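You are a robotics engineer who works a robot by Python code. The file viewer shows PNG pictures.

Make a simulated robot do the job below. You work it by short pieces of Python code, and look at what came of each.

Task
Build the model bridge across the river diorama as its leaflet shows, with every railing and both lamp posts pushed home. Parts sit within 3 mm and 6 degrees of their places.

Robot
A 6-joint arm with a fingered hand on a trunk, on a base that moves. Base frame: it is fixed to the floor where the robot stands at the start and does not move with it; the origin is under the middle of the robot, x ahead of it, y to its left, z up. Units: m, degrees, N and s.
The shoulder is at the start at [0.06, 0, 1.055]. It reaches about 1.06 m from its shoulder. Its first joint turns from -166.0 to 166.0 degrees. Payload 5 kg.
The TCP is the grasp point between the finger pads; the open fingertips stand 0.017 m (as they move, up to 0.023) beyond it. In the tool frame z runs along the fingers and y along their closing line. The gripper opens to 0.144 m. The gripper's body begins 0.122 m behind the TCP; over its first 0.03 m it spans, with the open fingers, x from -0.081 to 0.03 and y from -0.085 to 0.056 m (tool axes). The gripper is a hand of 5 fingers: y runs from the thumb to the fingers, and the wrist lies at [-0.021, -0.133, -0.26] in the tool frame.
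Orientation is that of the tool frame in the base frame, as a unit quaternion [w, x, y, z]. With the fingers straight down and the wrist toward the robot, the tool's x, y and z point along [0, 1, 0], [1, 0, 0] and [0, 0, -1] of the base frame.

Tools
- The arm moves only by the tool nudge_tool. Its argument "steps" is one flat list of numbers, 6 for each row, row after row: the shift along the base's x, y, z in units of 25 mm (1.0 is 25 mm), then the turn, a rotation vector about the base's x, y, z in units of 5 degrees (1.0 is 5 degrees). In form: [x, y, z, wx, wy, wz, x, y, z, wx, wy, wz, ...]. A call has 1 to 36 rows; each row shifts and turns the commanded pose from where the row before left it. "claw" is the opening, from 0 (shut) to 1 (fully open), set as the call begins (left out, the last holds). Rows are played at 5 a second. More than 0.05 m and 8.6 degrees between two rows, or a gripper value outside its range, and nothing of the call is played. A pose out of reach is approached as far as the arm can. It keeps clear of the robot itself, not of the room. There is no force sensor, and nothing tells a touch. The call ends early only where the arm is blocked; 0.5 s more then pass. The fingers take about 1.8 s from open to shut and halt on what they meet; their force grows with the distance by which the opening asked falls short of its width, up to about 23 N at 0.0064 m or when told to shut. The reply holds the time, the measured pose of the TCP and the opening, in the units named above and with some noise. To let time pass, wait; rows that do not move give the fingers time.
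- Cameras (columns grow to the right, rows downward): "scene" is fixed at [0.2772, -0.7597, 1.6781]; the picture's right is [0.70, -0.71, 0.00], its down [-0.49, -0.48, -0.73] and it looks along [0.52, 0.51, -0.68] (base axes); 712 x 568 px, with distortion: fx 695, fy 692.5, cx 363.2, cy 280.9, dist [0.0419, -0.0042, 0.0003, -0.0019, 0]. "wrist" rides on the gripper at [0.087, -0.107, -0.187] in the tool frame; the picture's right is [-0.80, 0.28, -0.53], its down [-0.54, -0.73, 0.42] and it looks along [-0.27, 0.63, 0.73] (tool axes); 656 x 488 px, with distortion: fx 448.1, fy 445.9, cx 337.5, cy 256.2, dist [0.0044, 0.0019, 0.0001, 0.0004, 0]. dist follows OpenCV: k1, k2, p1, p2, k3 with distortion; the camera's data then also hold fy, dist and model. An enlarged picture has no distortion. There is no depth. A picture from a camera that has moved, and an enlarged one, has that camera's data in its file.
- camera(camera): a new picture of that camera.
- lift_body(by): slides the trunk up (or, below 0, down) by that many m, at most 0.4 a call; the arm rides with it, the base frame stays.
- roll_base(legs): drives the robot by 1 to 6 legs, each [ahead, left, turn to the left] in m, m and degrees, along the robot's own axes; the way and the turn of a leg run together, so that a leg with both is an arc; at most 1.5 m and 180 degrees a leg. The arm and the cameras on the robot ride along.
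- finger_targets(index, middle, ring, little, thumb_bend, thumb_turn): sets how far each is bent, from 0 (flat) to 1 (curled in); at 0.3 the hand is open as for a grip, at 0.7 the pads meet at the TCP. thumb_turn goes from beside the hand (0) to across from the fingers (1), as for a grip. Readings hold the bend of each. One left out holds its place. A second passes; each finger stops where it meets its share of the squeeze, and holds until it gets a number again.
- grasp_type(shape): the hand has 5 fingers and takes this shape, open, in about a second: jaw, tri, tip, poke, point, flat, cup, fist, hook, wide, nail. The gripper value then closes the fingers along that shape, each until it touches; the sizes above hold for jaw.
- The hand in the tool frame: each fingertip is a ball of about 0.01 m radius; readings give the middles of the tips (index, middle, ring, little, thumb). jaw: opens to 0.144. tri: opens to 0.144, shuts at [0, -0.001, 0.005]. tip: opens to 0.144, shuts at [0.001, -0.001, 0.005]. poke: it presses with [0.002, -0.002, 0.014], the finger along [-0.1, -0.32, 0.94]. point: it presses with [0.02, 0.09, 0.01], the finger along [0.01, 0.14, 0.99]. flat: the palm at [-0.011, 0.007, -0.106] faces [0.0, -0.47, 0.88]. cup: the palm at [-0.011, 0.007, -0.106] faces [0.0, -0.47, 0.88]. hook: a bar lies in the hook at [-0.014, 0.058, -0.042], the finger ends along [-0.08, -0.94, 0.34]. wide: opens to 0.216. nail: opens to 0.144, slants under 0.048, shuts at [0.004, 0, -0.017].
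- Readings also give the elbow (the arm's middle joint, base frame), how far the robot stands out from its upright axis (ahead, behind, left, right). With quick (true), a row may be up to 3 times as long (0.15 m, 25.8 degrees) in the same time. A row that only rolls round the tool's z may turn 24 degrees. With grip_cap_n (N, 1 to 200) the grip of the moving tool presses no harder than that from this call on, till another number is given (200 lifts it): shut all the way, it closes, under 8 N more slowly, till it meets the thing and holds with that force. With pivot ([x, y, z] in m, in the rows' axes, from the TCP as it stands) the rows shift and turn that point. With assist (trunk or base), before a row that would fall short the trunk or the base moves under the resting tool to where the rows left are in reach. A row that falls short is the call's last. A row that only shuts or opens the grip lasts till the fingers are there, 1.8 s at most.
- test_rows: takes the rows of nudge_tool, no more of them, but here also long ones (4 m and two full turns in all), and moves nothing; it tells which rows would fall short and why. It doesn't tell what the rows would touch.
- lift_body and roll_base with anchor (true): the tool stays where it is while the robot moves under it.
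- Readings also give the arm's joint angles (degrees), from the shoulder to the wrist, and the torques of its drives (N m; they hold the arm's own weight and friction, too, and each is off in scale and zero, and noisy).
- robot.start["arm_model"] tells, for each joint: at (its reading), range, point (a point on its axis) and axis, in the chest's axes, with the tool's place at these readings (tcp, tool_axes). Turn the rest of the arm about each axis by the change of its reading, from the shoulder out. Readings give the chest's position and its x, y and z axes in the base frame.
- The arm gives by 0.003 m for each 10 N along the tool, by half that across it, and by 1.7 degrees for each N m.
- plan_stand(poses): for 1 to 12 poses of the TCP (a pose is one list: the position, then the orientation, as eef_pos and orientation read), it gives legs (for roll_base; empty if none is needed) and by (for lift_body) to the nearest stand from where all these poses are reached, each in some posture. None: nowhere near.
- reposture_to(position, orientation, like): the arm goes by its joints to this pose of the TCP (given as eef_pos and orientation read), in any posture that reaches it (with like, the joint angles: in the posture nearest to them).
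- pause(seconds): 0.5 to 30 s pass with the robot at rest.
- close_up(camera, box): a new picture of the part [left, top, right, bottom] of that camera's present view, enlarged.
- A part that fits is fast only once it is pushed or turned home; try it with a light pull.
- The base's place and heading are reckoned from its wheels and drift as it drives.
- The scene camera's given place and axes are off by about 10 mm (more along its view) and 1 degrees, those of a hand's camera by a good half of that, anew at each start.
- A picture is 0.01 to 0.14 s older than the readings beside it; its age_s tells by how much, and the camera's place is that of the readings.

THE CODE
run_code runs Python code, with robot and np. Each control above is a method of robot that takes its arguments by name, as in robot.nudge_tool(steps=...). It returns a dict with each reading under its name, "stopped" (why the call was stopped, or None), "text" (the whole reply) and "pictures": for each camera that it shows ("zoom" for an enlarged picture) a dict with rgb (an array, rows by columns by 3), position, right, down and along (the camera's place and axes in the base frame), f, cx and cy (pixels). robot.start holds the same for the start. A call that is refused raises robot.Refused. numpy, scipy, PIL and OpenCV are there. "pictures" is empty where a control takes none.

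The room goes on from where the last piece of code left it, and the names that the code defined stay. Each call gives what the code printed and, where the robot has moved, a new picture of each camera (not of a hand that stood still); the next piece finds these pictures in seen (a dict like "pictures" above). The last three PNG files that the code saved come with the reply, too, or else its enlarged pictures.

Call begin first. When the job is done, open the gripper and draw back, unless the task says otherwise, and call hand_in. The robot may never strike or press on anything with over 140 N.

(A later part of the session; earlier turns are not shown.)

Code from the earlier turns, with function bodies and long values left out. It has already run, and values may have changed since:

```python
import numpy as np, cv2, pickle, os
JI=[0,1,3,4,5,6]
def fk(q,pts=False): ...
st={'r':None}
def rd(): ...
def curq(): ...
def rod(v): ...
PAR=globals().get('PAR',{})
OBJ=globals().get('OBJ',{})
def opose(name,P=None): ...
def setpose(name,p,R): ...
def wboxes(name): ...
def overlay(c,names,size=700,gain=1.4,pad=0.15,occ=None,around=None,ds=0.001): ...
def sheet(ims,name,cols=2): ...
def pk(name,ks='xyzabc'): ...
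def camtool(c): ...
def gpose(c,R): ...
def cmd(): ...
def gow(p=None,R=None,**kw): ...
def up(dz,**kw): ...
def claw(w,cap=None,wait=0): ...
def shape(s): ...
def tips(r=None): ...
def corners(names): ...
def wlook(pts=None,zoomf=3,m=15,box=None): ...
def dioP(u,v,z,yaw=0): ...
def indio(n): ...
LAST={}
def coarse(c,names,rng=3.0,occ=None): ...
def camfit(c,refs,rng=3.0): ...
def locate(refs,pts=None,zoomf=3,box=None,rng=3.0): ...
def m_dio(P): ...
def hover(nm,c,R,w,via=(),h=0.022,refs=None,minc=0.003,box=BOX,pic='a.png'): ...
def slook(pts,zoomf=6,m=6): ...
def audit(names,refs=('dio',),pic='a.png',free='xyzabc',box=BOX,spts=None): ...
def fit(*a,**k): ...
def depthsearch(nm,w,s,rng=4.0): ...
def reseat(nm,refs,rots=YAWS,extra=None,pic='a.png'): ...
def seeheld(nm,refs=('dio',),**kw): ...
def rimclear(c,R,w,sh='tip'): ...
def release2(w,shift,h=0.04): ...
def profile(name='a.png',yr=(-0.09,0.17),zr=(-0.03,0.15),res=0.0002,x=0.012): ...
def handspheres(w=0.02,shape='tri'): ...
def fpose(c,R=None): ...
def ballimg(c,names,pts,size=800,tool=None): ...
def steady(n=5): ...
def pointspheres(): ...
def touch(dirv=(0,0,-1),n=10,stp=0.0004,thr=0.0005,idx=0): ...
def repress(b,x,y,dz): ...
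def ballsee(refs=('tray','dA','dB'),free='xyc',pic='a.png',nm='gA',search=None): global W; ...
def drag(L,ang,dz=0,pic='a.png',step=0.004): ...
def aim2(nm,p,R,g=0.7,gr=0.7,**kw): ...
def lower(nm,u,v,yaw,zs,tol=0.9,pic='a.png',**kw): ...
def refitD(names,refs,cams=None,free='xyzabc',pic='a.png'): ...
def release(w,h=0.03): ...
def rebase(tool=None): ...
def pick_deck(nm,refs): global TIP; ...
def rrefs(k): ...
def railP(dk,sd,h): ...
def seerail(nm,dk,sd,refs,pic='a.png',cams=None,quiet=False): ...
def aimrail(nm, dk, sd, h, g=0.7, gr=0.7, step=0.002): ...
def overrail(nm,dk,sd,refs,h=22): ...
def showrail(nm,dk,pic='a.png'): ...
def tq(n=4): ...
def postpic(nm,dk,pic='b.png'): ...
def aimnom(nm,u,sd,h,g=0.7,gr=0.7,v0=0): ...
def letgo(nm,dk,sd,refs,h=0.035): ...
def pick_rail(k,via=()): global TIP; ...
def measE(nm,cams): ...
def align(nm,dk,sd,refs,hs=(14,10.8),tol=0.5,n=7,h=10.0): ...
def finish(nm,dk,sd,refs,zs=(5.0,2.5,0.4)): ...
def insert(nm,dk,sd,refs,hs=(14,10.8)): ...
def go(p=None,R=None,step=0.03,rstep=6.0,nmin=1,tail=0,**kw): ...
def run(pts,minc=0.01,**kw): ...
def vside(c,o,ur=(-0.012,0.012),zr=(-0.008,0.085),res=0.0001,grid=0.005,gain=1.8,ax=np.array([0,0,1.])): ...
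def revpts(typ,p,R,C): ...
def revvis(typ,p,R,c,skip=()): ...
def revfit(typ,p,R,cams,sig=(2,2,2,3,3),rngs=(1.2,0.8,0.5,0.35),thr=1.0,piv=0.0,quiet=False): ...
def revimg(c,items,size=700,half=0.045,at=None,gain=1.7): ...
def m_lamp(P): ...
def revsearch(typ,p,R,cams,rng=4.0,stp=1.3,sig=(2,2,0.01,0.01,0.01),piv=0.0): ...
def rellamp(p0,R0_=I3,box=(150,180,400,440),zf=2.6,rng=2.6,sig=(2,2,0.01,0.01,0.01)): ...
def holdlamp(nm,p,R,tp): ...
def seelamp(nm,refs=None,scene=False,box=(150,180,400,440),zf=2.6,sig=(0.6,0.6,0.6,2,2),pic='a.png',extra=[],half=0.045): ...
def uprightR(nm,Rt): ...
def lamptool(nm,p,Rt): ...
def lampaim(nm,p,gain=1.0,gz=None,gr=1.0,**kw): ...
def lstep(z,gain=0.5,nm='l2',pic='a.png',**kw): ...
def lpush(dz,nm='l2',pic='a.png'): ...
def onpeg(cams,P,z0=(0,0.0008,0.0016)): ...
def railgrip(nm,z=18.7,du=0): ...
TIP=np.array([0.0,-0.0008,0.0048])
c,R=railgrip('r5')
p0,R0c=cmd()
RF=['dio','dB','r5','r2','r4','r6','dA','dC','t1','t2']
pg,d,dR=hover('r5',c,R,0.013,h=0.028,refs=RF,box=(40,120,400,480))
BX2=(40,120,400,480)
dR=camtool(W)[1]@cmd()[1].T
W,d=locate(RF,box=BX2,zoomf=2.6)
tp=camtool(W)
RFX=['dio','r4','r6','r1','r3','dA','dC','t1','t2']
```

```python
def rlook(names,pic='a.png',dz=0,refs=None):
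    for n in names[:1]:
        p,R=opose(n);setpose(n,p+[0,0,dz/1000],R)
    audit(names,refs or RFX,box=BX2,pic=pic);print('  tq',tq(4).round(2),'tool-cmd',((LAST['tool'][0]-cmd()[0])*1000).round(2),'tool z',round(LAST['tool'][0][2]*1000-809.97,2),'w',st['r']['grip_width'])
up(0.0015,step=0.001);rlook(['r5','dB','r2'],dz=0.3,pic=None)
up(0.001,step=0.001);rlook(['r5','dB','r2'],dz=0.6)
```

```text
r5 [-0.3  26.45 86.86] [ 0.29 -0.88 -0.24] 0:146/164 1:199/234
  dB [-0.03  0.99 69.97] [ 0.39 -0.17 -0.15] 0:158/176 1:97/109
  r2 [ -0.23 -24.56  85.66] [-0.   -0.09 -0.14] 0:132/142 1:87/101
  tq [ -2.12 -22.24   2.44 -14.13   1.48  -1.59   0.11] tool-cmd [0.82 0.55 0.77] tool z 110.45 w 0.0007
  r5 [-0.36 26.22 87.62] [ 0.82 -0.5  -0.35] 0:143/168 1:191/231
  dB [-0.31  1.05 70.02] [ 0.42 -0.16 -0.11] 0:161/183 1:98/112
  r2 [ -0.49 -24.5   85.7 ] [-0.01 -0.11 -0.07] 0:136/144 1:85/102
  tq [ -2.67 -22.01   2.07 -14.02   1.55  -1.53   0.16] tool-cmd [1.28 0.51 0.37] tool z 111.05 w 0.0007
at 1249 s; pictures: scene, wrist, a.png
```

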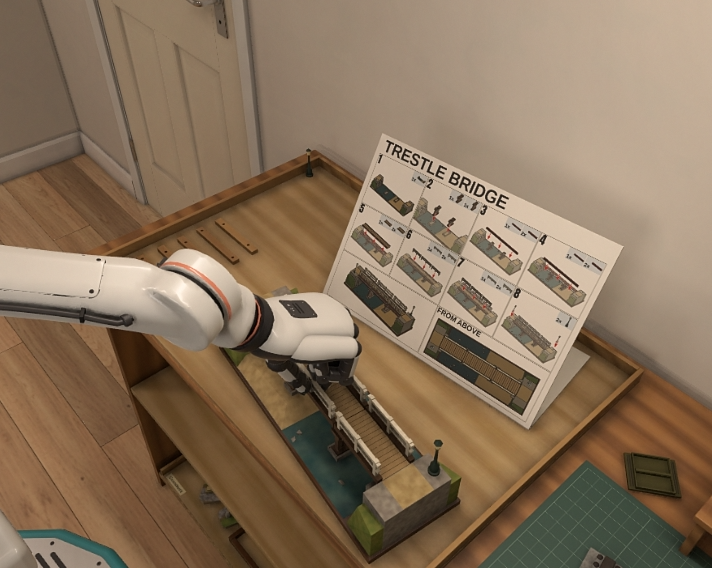

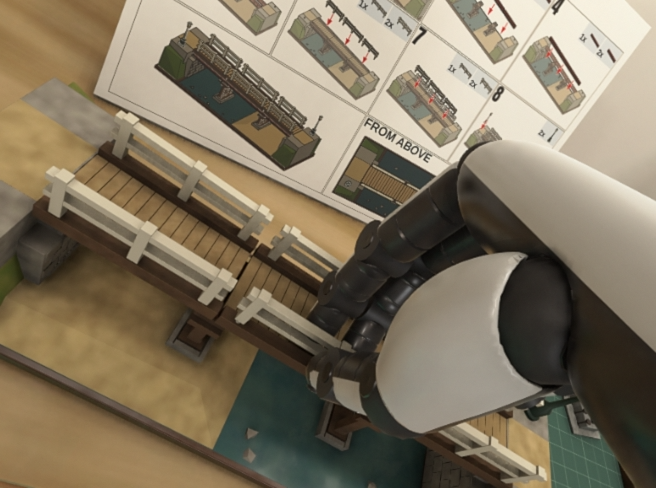

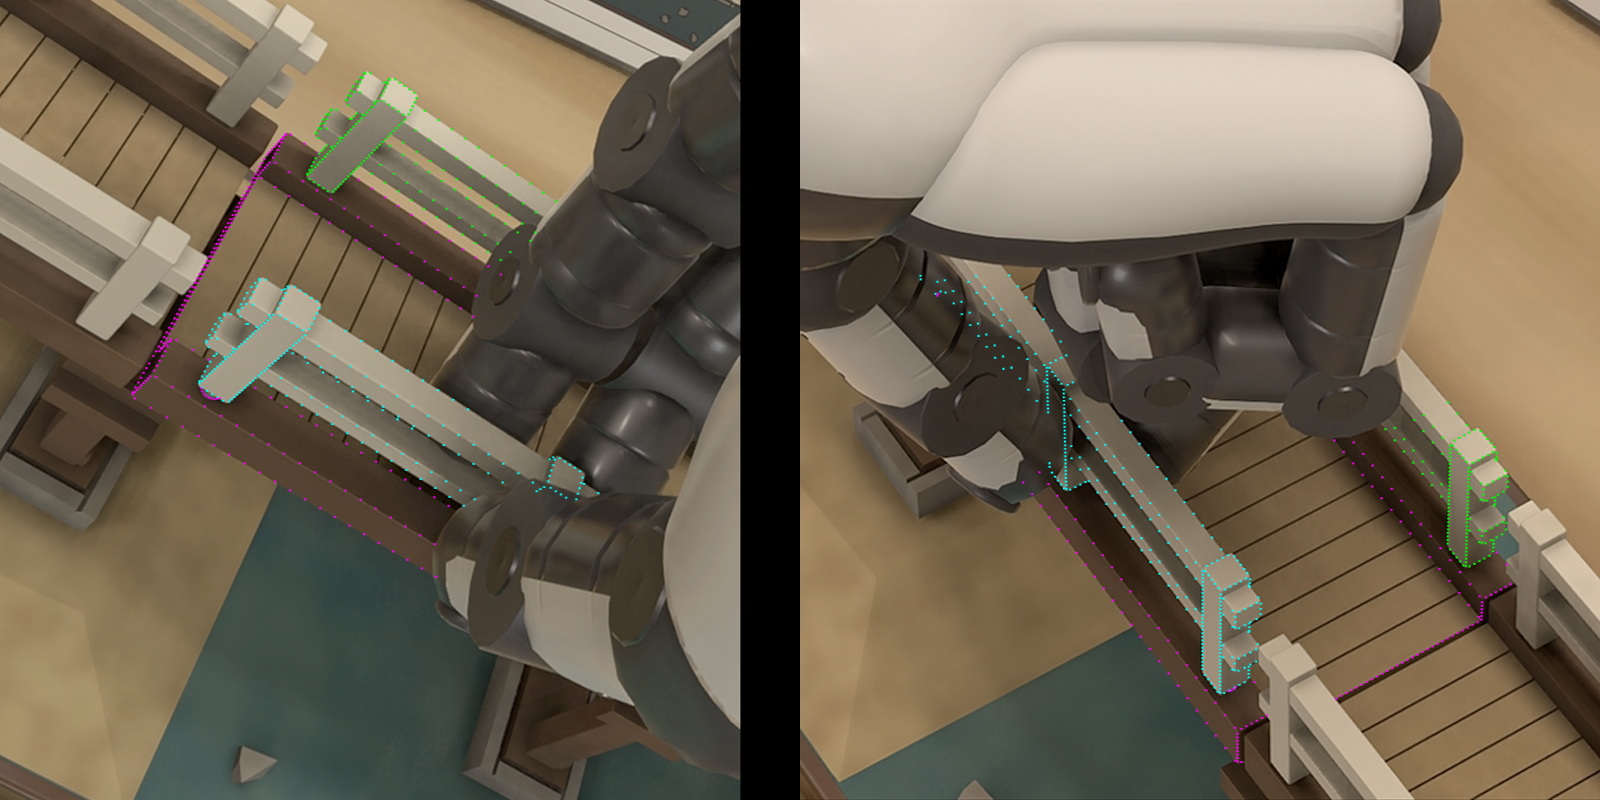

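```python
print({k:round(v,2) for k,v in PAR.items() if k[:2] in('G_','K_','R_','H_','T_')})
for n in ['gA','gB','gC','gD','gE','gF','t1','t2','dA','dB','dC']:
    print(n,*indio(n))
p,R=opose('gE')
for b in wboxes('gE'): print('   ',(R.T@(b[0]-p)*1000).round(1),(b[2]*1000).round(1))
w_,s_=LAST['cams']
p,R=opose('r5');ims=[]
for c_,x in ((w_,0.0516),(s_,-0.0516)):
    o=p+R@np.array([x,0,0.0]);ims.append(overlay(c_,[] or ['t1'],800,gain=2.0,around=np.array([o+0.007,o-0.007]),ds=0.01))
sheet(ims,'a.png')
```

```text
{'G_Ls': np.float64(100.12), 'G_Ll': np.float64(121.14), 'G_W': np.float64(7.99), 'G_H': np.float64(13.48), 'G_t': np.float64(1.02), 'G_e': np.float64(1.12), 'K_Ls': np.float64(101.77), 'K_Ll': np.float64(122.77), 'K_o': np.float64(29.28), 'K_i': np.float64(21.46), 'K_H': np.float64(15.48), 'K_p0': np.float64(5.85), 'K_p1': np.float64(9.43), 'K_b': 5.8, 'K_r': np.float64(2.18), 'K_hy': np.float64(25.4), 'K_hs': np.float64(41.07), 'K_hl': np.float64(51.54), 'R_hs': np.float64(41.07), 'R_hl': np.float64(51.56), 'R_Es': np.float64(48.0), 'R_El': np.float64(58.48), 'R_p': np.float64(2.88), 'R_d': np.float64(2.9), 'R_H': np.float64(29.48), 'R_w': np.float64(2.55), 'R_z0': np.float64(10.96), 'R_z1': np.float64(14.43), 'R_z2': np.float64(23.02), 'R_z3': np.float64(27.56), 'H_L': np.float64(61.78), 'H_W': np.float64(6.88), 'H_H': np.float64(8.62), 'T_Hs': np.float64(37.31), 'T_Hl': np.float64(50.84), 'T_fw': np.float64(7.86), 'T_fl': np.float64(27.88), 'T_fh': np.float64(8.02), 'T_cw': np.float64(9.95), 'T_cl': np.float64(27.9), 'T_ch': np.float64(5.75), 'T_r1': np.float64(11.31), 'T_r2': np.float64(22.67), 'T_rw': np.float64(9.97), 'T_rt': np.float64(1.26), 'T_rh': np.float64(5.05), 'T_dt': np.float64(0.88), 'T_dh': np.float64(4.03), 'G_k': 0.33, 'G_s': 0.62, 'G_w':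 3.71}
gA [113.33 -17.16  62.19] [-0.27 -0.23  0.04]
gB [114.02  16.82  62.31] [-0.31 -0.2  -0.05]
gC [-114.58  -17.4    62.3 ] [-0.36  0.17 -0.22]
gD [ -0.3  -17.18  62.29] [-0.1  -0.19  0.3 ]
gE [-0.24 17.37 62.31] [-0.2  -0.25  0.23]
gF [-113.46   16.95   62.39] [-0.23  0.04 -0.07]
t1 [62.25  0.36 24.34] [-0.02 -0.14 -0.  ]
t2 [-62.16   0.32  10.85] [  0.3    0.15 179.95]
dA [-113.71    0.59   69.8 ] [ 0.1   0.01 -0.06]
dB [-0.31  1.05 70.02] [ 0.42 -0.16 -0.11]
dC [113.79   0.5   70.04] [ 0.1  -0.03 -0.02]
    [-0.   0.   0.5] [60.6  4.   0.5]
    [ 0.  0. 13.] [60.6  4.   0.5]
    [-0.   0.   6.7] [60.6  1.   5.7]
    [-60.    0.    6.7] [0.6 4.  5.7]
    [60.  -0.   6.7] [0.6 4.  5.7]
    [-39.9  -0.    6.7] [0.6 3.7 5.7]
    [-19.9  -0.    6.7] [0.6 3.7 5.7]
    [-0.   0.   6.7] [0.6 3.7 5.7]
    [19.9  0.   6.7] [0.6 3.7 5.7]
    [39.9 -0.   6.7] [0.6 3.7 5.7]
at 1249 s; pictures: a.png
```

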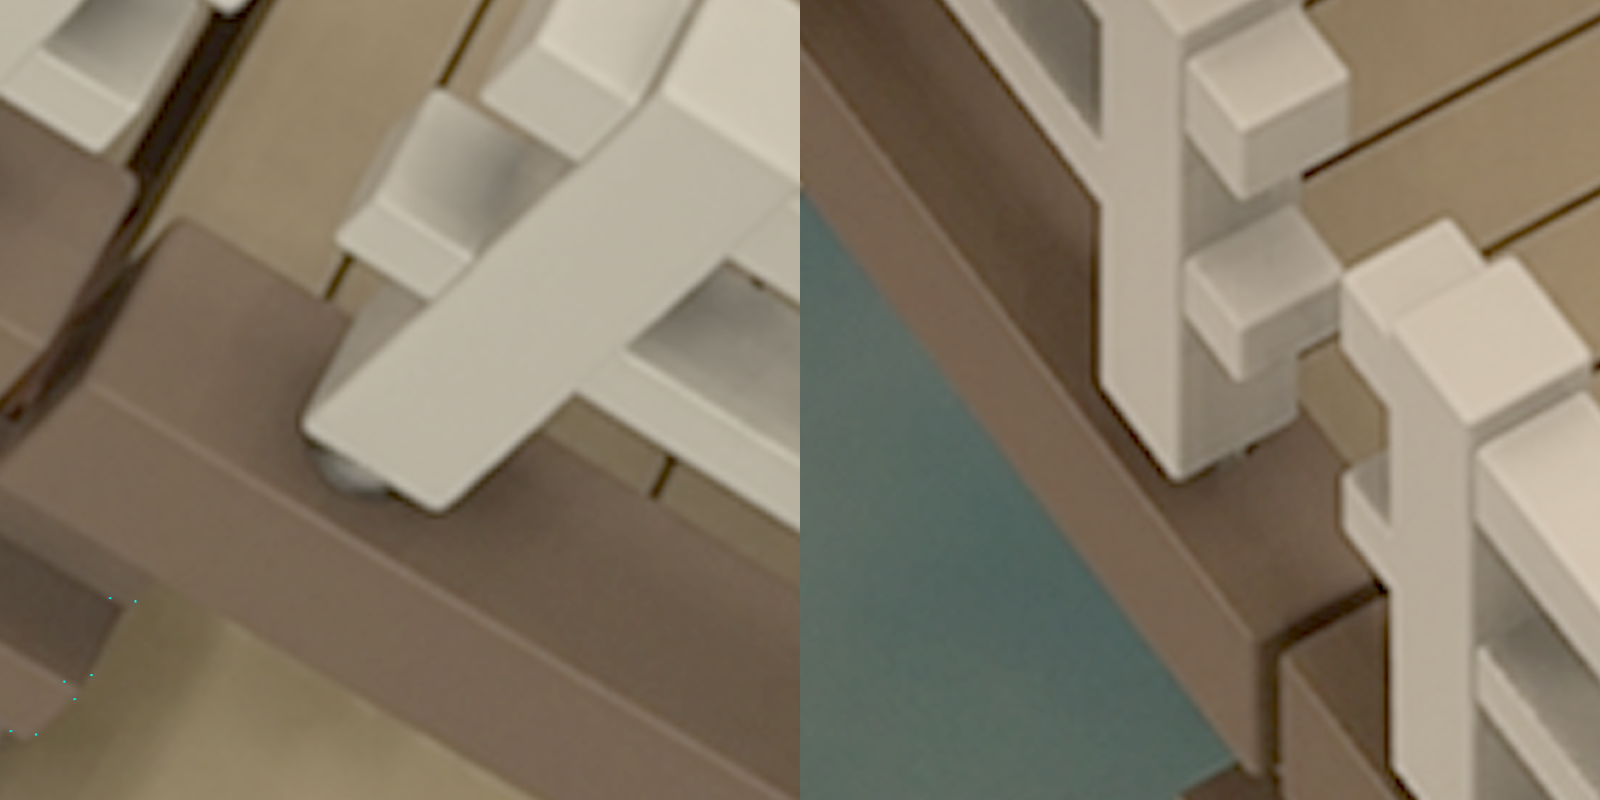

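```python
src='''
def Fest(dt):
    q=curq();T0=fk(q);J=np.zeros((3,6))
    for j in range(6):
        q2=q.copy();q2[j]+=0.01;J[:,j]=(fk(q2)[:3,3]-T0[:3,3])/np.radians(0.01)
    w=np.array([1/0.2,1/0.2,1/0.15,1/0.07,1/0.05,1/0.04]);F=np.linalg.lstsq(J.T*w[:,None],np.array(dt)[JI]*w,rcond=None)[0]
    return opose('dio')[1].T@F   # force the hand exerts, diorama axes
def rlook(names,pic='a.png',dz=0,refs=None,t0=None):
    p,R=opose(names[0]);setpose(names[0],p+[0,0,dz/1000],R)
    audit(names,refs or RFX,box=BX2,pic=pic);t=tq(5);pr_,Rr_=opose(names[0]);pd,Rd=opose(names[1]);hx=PAR['K_hl' if OBJ[names[0]]=='rl' else 'K_hs']/1000
    g=[round((Rd.T@(pr_+Rr_@np.array([s*hx,0,0])-pd))[2]*1000-15.48,2) for s in (1,-1)]
    print('  F',Fest(t-(T0q if t0 is None else t0)).round(1),'gap',g,'tool-cmd',((LAST['tool'][0]-cmd()[0])*1000).round(2),'tool z',round(LAST['tool'][0][2]*1000-809.97,2),'w',st['r']['grip_width']);return t
'''
open('lib20.py','a').write(src);exec(src)
print(JI)
T0q=tq(10)
claw(0,cap=12,wait=2)
rlook(['r5','dB','r2'],pic=None)
up(-0.002,step=0.001);rlook(['r5','dB','r2'],dz=-1.3,pic=None)
up(-0.0012,step=0.001);rlook(['r5','dB','r2'],dz=-0.3,pic=None)
up(-0.0012,step=0.001);rlook(['r5','dB','r2'],dz=0)
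```

```text
[0, 1, 3, 4, 5, 6]
  r5 [-0.61 26.27 87.75] [ 1.16  0.49 -0.18] 0:143/166 1:175/230
  dB [-0.47  1.02 69.98] [ 0.35 -0.15 -0.1 ] 0:165/182 1:99/114
  r2 [ -0.65 -24.5   85.71] [-0.01 -0.12 -0.04] 0:135/144 1:91/102
  F [-0.2 -0.2  0.1] gap [np.float64(1.56), np.float64(2.71)] tool-cmd [1.27 0.53 0.38] tool z 111.06 w 0.0002
  r5 [-0.71 25.95 86.09] [1.46 0.18 0.14] 0:142/164 1:183/223
  dB [-0.64  1.02 69.99] [ 0.41 -0.19  0.04] 0:154/175 1:99/107
  r2 [ -0.77 -24.5   85.73] [-0.   -0.12  0.09] 0:133/141 1:88/100
  F [-0.  -0.1 -0.3] gap [np.float64(0.1), np.float64(0.77)] tool-cmd [1.67 0.49 0.69] tool z 109.37 w 0.0002
  r5 [-0.4  26.18 85.72] [ 1.26 -0.01  0.15] 0:140/162 1:179/225
  dB [-0.58  1.07 70.01] [ 0.38 -0.15  0.01] 0:151/175 1:97/105
  r2 [ -0.72 -24.45  85.72] [-0.02 -0.08  0.05] 0:133/141 1:88/100
  F [ 0.1  0.3 -1.6] gap [np.float64(-0.07), np.float64(0.2)] tool-cmd [1.41 0.88 1.4 ] tool z 108.88 w 0.0002
  r5 [-0.73 26.39 85.61] [ 1.15 -0.17  0.3 ] 0:142/164 1:174/227
  dB [-0.73  1.14 70.09] [-0.03 -0.23  0.06] 0:147/175 1:94/105
  r2 [ -0.88 -24.3   85.95] [-0.44 -0.1   0.05] 0:132/141 1:86/98
  F [-0.2  1.  -3. ] gap [np.float64(-0.0), np.float64(0.11)] tool-cmd [1.19 0.66 2.29] tool z 108.57 w 0.0002
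at 1270 s; pictures: scene, wrist, a.png
```

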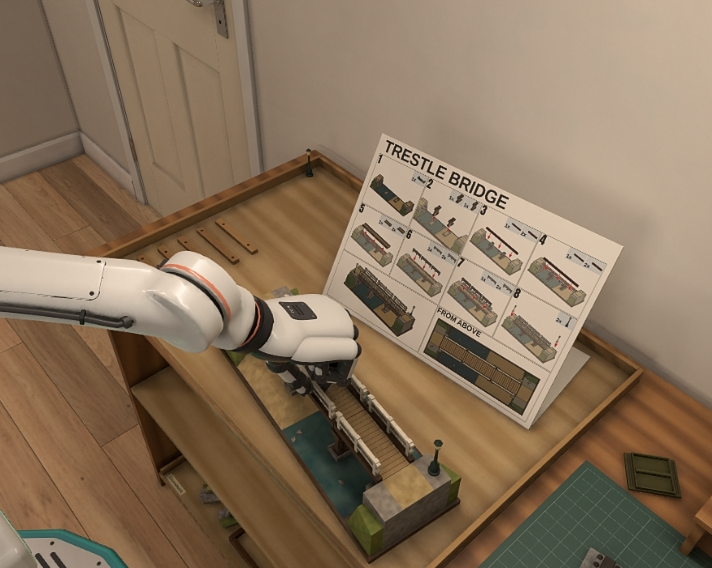

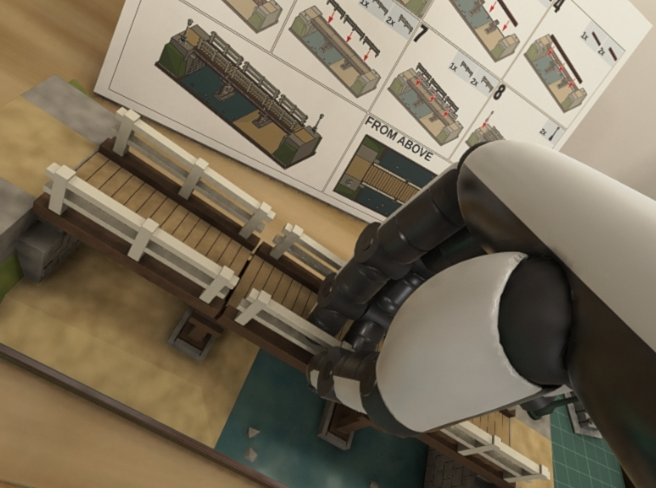

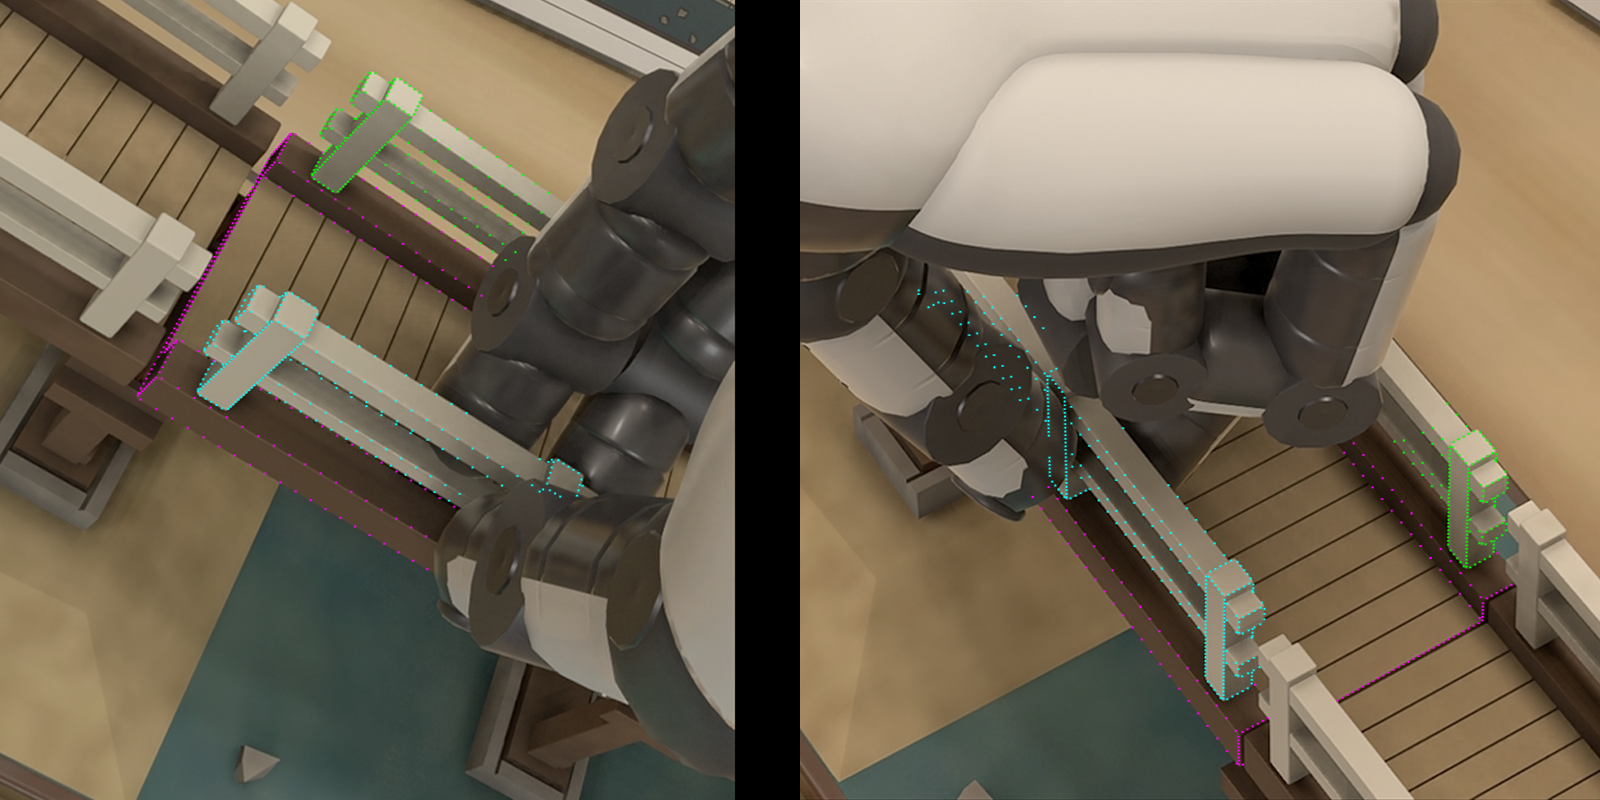

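```python
RD=opose('dio')[1]
def dmove(du,dv,dz,step=0.001): return gow(cmd()[0]+RD@np.array([du,dv,dz])/1000,step=step)
for k in range(3):
    roll=indio('dB')[1][0]
    dv=-0.5 if roll<0.15 else 0
    dmove(0.15,dv,-1.5);rlook(['r5','dB','r2'],pic='a.png' if k==2 else None)
    if indio('dB')[1][0]<-1.2: print('tipping');break
```

```text
r5 [-0.75 26.28 85.63] [ 1.19 -0.1   0.32] 0:141/161 1:173/223
  dB [-0.67  1.08 70.09] [ 0.06 -0.26  0.14] 0:151/177 1:99/104
  r2 [ -0.81 -24.39  85.93] [-0.39 -0.11  0.12] 0:137/144 1:83/97
  F [-0.1  0.2 -4.6] gap [np.float64(-0.11), np.float64(0.19)] tool-cmd [1.01 0.05 3.85] tool z 108.63 w 0.0002
  r5 [-0.61 26.01 85.65] [ 2.09 -0.08  0.28] 0:141/161 1:173/216
  dB [-0.57  0.92 70.04] [ 0.12 -0.29  0.16] 0:153/174 1:97/103
  r2 [ -0.69 -24.56  85.85] [-0.29 -0.14  0.15] 0:135/141 1:83/97
  F [ 0.8 -0.3 -6.9] gap [np.float64(-0.12), np.float64(0.26)] tool-cmd [1.16 0.12 5.08] tool z 108.36 w 0.0002
  r5 [-0.69 25.89 85.6 ] [ 2.57 -0.11  0.28] 0:145/164 1:170/216
  dB [-0.64  0.81 69.99] [ 0.1  -0.27  0.16] 0:155/174 1:95/103
  r2 [ -0.77 -24.66  85.81] [-0.3  -0.13  0.16] 0:135/141 1:84/95
  F [-0.6 -0.7 -8.6] gap [np.float64(-0.05), np.float64(0.23)] tool-cmd [ 0.88 -0.12  6.27] tool z 108.05 w 0.0002
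at 1280 s; pictures: scene, wrist, a.png
```

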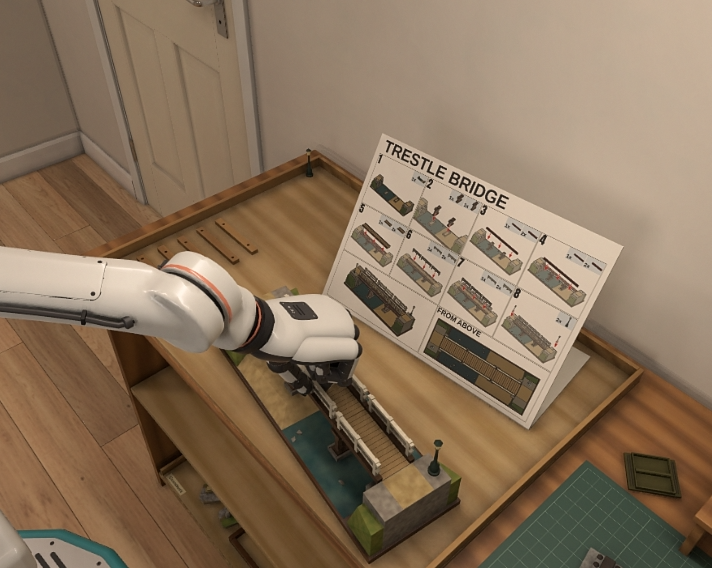

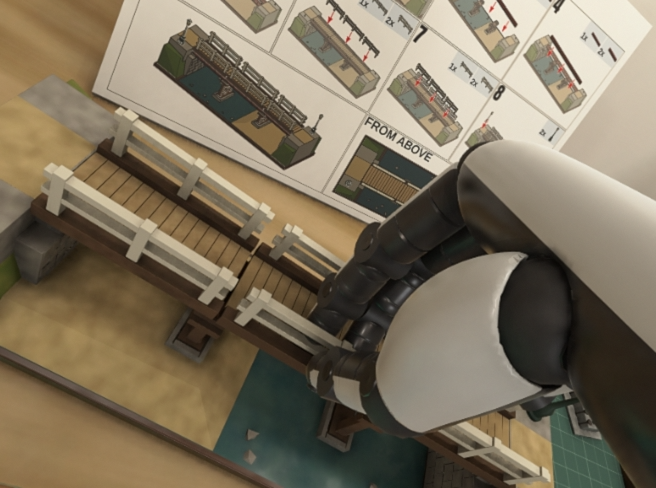

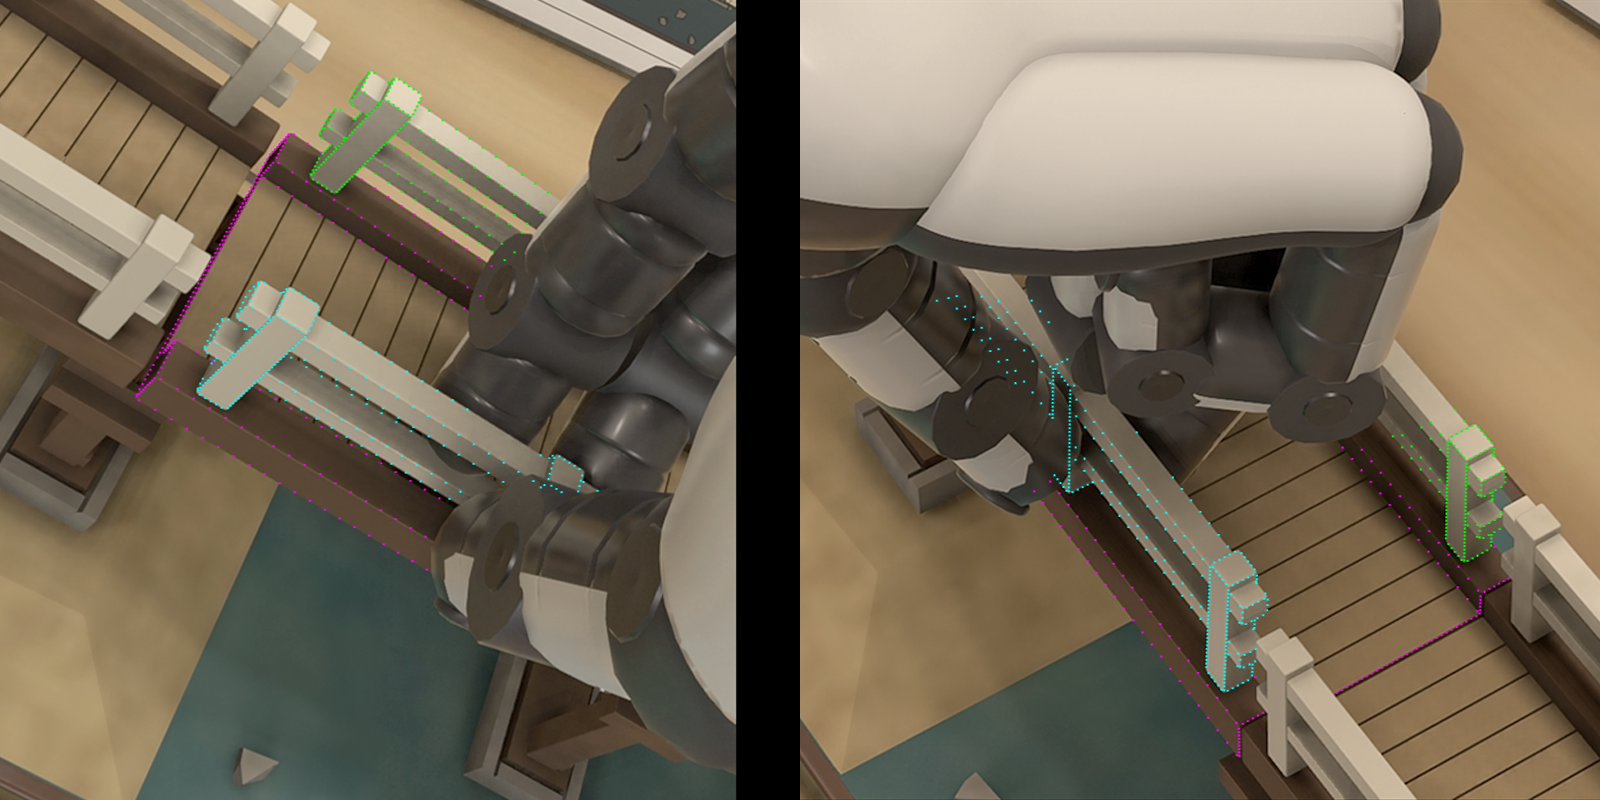

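```python
dmove(-0.3,1.0,5.0);rlook(['r5','dB','r2'],pic=None)
dmove(0,0.3,2.0);rlook(['r5','dB','r2'],pic=None)
dmove(0,0,1.2);rlook(['r5','dB','r2'],dz=0.5)
```

```text
r5 [-0.37 26.41 85.48] [1.31 0.03 0.24] 0:134/164 1:173/229
  dB [-0.43  1.06 70.01] [-0.19 -0.11  0.09] 0:149/176 1:93/106
  r2 [ -0.56 -24.36  85.92] [-0.53  0.02  0.06] 0:135/142 1:89/98
  F [ 0.8  1.  -2.3] gap [np.float64(-0.05), np.float64(0.19)] tool-cmd [0.9  0.69 1.96] tool z 108.74 w 0.0002
  r5 [-0.89 26.43 85.78] [ 1.64 -0.25  0.1 ] 0:144/164 1:173/225
  dB [-0.74  1.14 69.94] [ 0.38 -0.2   0.11] 0:153/178 1:98/105
  r2 [ -0.82 -24.4   85.66] [-0.05 -0.15  0.16] 0:135/144 1:84/99
  F [ 0.1  0.1 -0. ] gap [np.float64(0.25), np.float64(0.15)] tool-cmd [0.88 0.07 0.4 ] tool z 109.18 w 0.0002
  r5 [-0.98 26.72 86.6 ] [ 1.39 -0.19  0.13] 0:69/163 1:73/222
  dB [-0.77  0.93 69.91] [ 0.36 -0.13  0.31] 0:159/179 1:100/104
  r2 [ -0.77 -24.59  85.64] [ 0.   -0.08  0.36] 0:138/144 1:85/96
  F [-0.   0.1  0. ] gap [np.float64(1.1), np.float64(0.99)] tool-cmd [ 1.42 -0.16  1.07] tool z 111.05 w 0.0002
at 1292 s; pictures: scene, wrist, a.png
```

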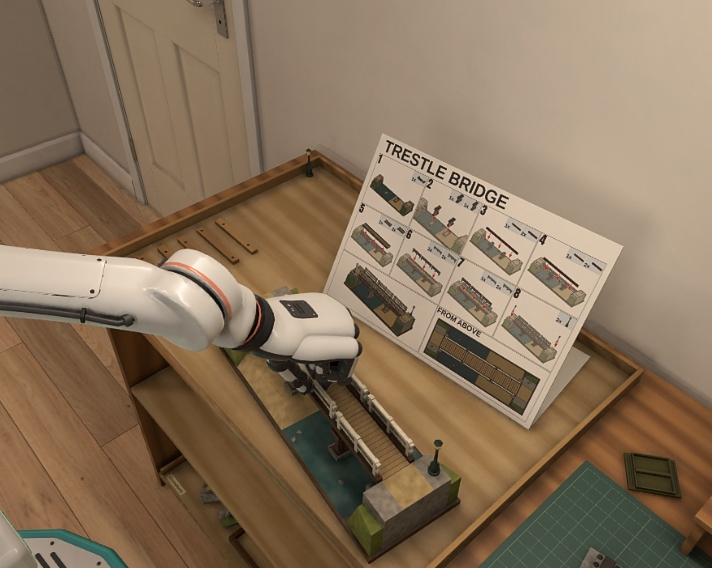

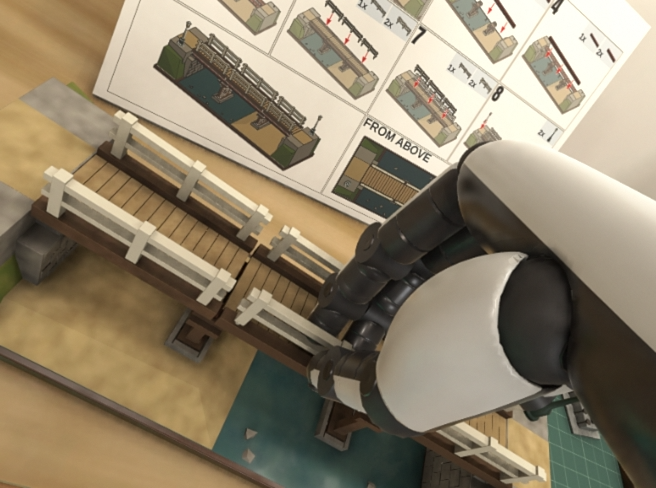

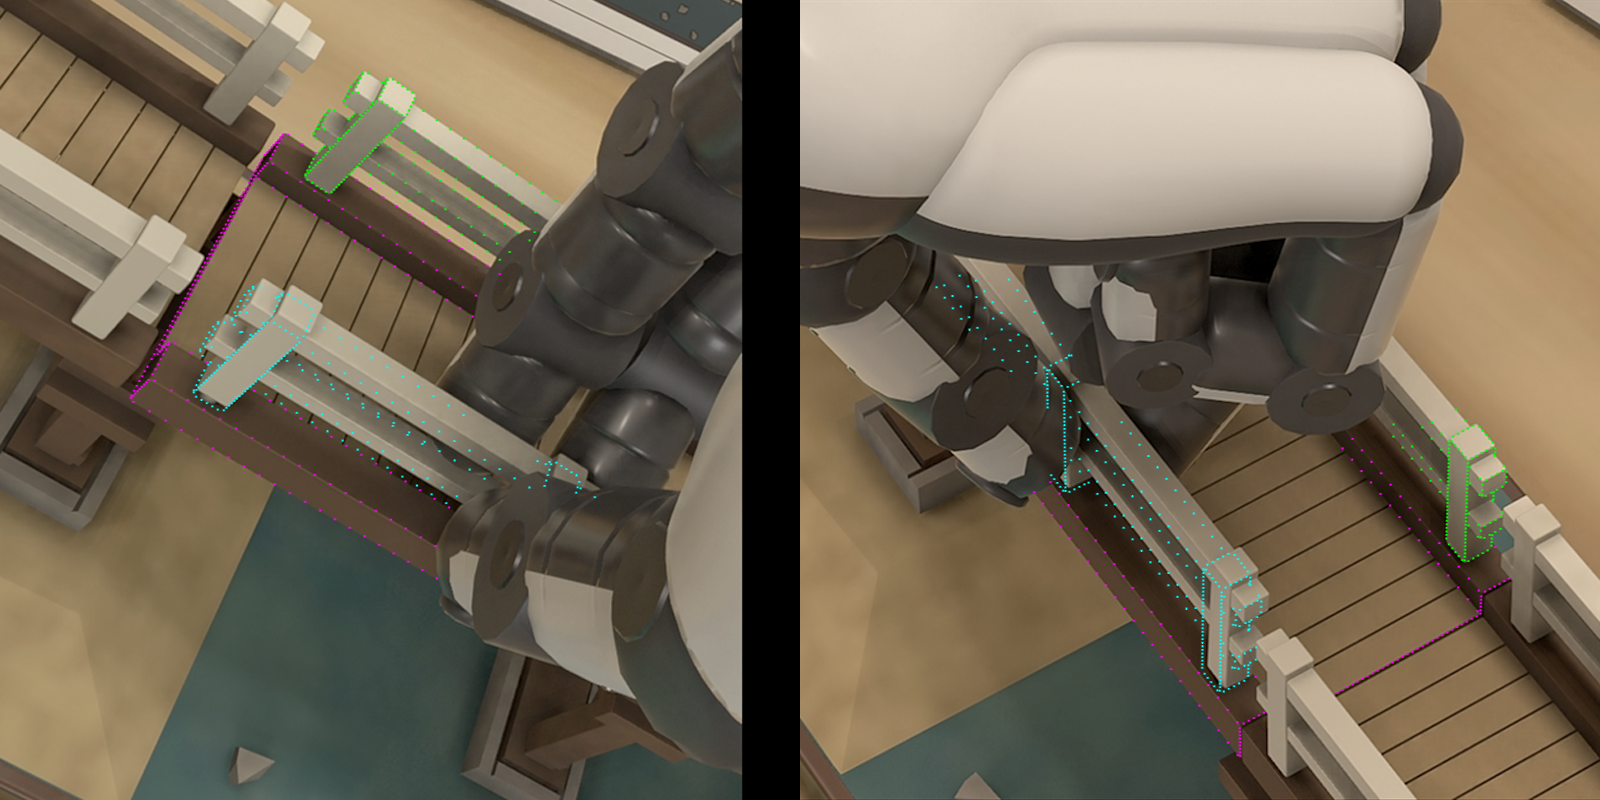

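```python
def droll(a,b=0,piv=None):
    p,R=cmd();off=LAST['tool'][0]-p;pv=(opose('r5')[0] if piv is None else piv)-off;dR=rod(RD@np.radians([a,b,0]));return gow(pv+dR@(p-pv),dR@R,step=0.001,rstep=0.7)
claw(0,cap=18,wait=2)
rlook(['r5','dB','r2'],dz=0.9,pic=None)
droll(-1.5);dmove(0.7,-0.3,-1.0);rlook(['r5','dB','r2'],dz=-0.6,pic=None)
rlook(['r5','dB','r2'])
```

```text
r5 [-0.88 26.73 87.24] [ 0.8  -0.5   0.09] 0:66/162 1:80/224
  dB [-0.61  0.76 69.92] [ 0.34 -0.13  0.55] 0:159/181 1:101/106
  r2 [ -0.54 -24.78  85.63] [ 0.03 -0.04  0.56] 0:134/145 1:84/95
  F [ 0.4  0.2 -0.1] gap [np.float64(2.02), np.float64(1.36)] tool-cmd [ 1.42 -0.23  1.02] tool z 111.0 w 0.0002
  r5 [-0.2  26.11 86.82] [ 0.72 -1.12  0.64] 0:150/169 1:135/203
  dB [-0.57  0.58 69.85] [ 0.39 -0.5   0.96] 0:110/179 1:94/103
  r2 [ -0.17 -24.74  86.04] [0.07 0.51 0.51] 0:102/140 1:77/93
  F [ 0.1 -0.8 -0.4] gap [np.float64(1.87), np.float64(0.74)] tool-cmd [ 0.91 -0.27  0.91] tool z 109.92 w 0.0002
  r5 [-0.39 26.06 87.32] [ 0.25 -1.05  0.04] 0:148/167 1:160/204
  dB [-0.39  0.78 69.72] [ 0.35 -0.64  0.59] 0:134/181 1:93/109
  r2 [  0.05 -24.68  85.68] [ 0.   -0.02  0.34] 0:136/144 1:85/98
  F [ 0.1 -0.6 -0.4] gap [np.float64(2.34), np.float64(1.59)] tool-cmd [ 0.86 -0.15  1.37] tool z 110.38 w 0.0002
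at 1303 s; pictures: scene, wrist, a.png
```

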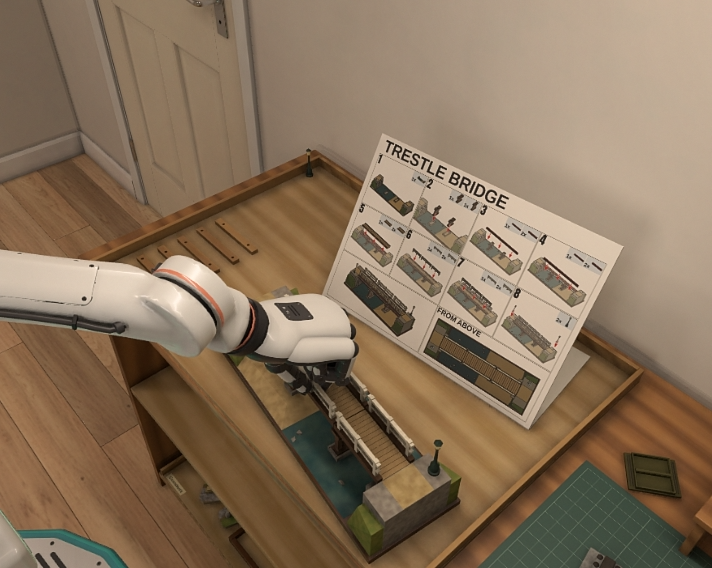

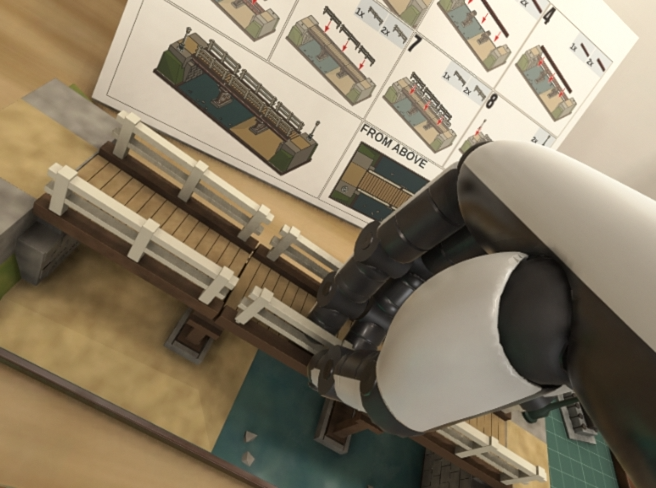

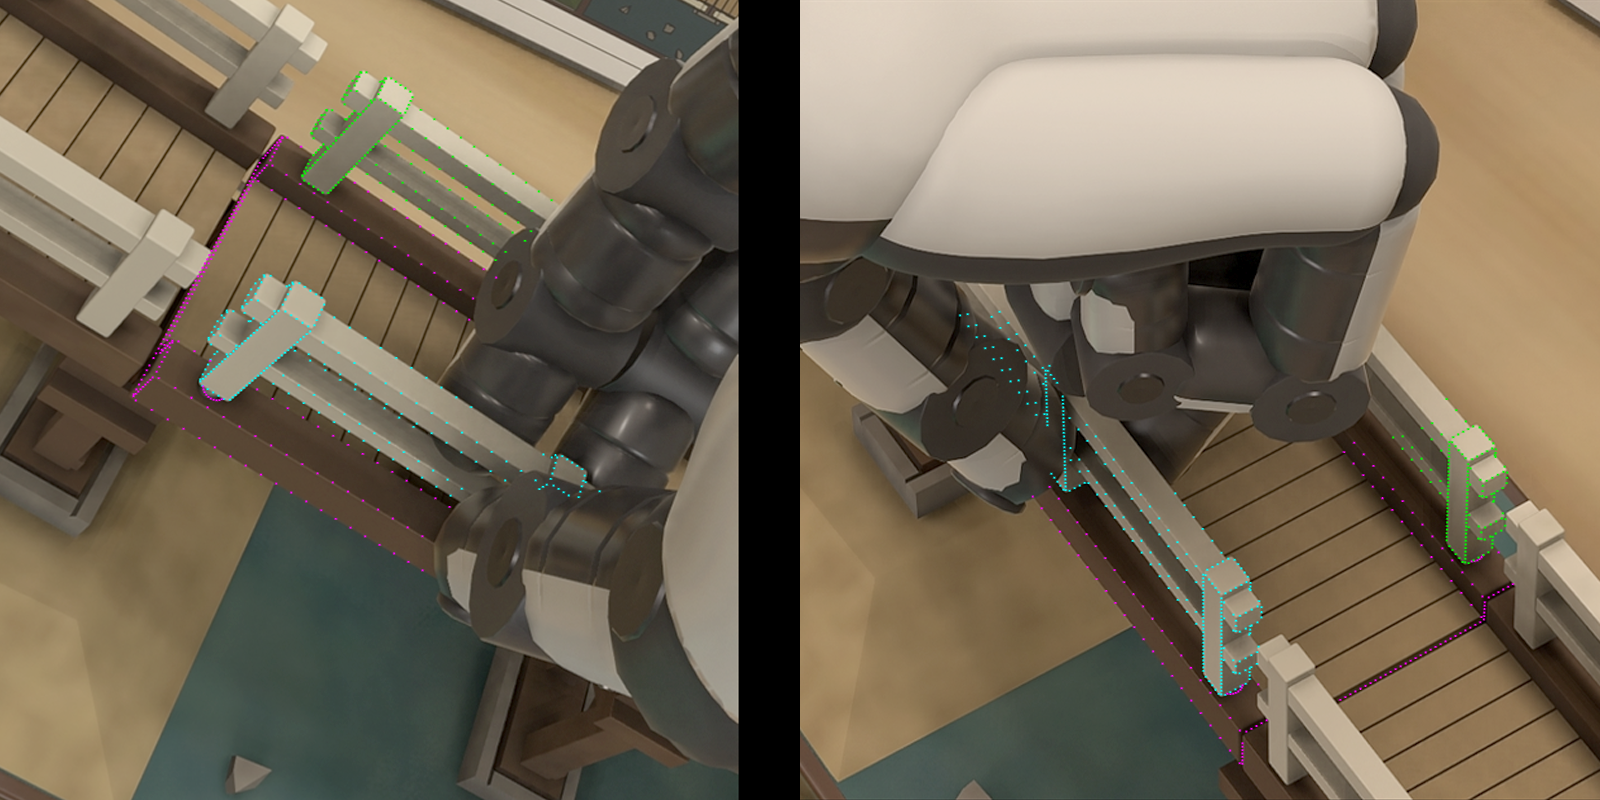

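```python
src='''
def rfit(names,refs,cams,passes=2):
    w,s=cams;camfit(w,list(refs));camfit(s,list(refs),rng=1.5)
    d=coarse(w,[names[0]],2.0);p,R=opose(names[0]);setpose(names[0],p+d,R)
    for k in range(passes):
        i_=fit(list(names)+list(refs),cams,[k for n in names for k in pk(n)],[0,1],rngs=(1.2,0.8,0.5,0.3) if k==0 else (0.6,0.4,0.3),verbose=False,prior={k:(1.0 if k[-1] in 'xyz' else 1.5) for n in names for k in pk(n)})
    for n in names: print(' ',n,*indio(n),' '.join('%d:%d/%d'%(k[0],*v) for k,v in i_['cams'].items() if k[1]==n))
    LAST.update(cams=cams,tool=camtool(w))
def rlook(names,pic='a.png',dz=0,refs=None,t0=None,cams=None):
    p,R=opose(names[0]);setpose(names[0],p+[0,0,dz/1000],R);pts=corners(names)
    cams=cams or [wlook(pts,2.6,box=BX2),slook(pts)];rfit(names,refs or RFX,cams)
    t=tq(5);pr_,Rr_=opose(names[0]);pd,Rd=opose(names[1]);hx=PAR['K_hl' if OBJ[names[0]]=='rl' else 'K_hs']/1000
    g=[round(float((Rd.T@(pr_+Rr_@np.array([s*hx,0,0])-pd))[2]*1000-15.48),2) for s in (1,-1)];F=Fest(t-(T0q if t0 is None else t0))
    print('  F',F.round(1),'gap',g,'tool-cmd',((LAST['tool'][0]-cmd()[0])*1000).round(2),'tool z',round(LAST['tool'][0][2]*1000-809.97,2),'w',st['r']['grip_width'])
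    if pic: sheet([overlay(c,list(names),800,pad=0.1) for c in cams],pic)
    return F
'''
open('lib20.py','a').write(src);exec(src)
setpose('dB',*dioP(-0.3,0.7,69.95,0.4));setpose('r2',*dioP(-0.1,-24.7,85.65,0.4))
rlook(['r5','dB','r2'],cams=LAST['cams'],pic=None)
T0q=tq(10)
dmove(0,0.2,-1.5);rlook(['r5','dB','r2'],dz=-1.2,pic=None)
dmove(0,0,-1.5);rlook(['r5','dB','r2'],dz=-0.3)
```

```text
r5 [-0.41 26.05 87.36] [ 0.2  -1.03  0.03] 0:148/167 1:162/205
  dB [ 0.09  0.87 69.98] [ 0.35 -0.19  0.38] 0:165/180 1:97/103
  r2 [  0.08 -24.68  85.67] [ 0.   -0.07  0.37] 0:136/145 1:85/98
  F [ 0.  -0.5 -0.1] gap [2.5, 0.99] tool-cmd [ 0.87 -0.15  1.37] tool z 110.38 w 0.0002
  r5 [-0.27 26.01 85.68] [ 0.44 -0.09 -0.45] 0:146/168 1:158/206
  dB [-0.13  0.75 69.94] [ 0.23 -0.11 -0.23] 0:161/173 1:93/106
  r2 [ -0.34 -24.71  85.74] [-0.06 -0.13 -0.14] 0:134/143 1:83/98
  F [ 0.3  0.8 -1. ] gap [0.14, 0.18] tool-cmd [1.27 0.06 1.27] tool z 108.78 w 0.0002
  r5 [-0.2  25.99 85.6 ] [ 0.36 -0.13 -0.46] 0:146/168 1:158/206
  dB [-0.1   0.69 69.94] [ 0.07 -0.13 -0.24] 0:162/173 1:95/105
  r2 [ -0.33 -24.75  85.8 ] [-0.25 -0.1  -0.2 ] 0:133/142 1:82/98
  F [ 0.4  0.9 -2.9] gap [0.15, 0.14] tool-cmd [1.32 0.11 2.52] tool z 108.53 w 0.0002
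at 1319 s; pictures: scene, wrist, a.png
```

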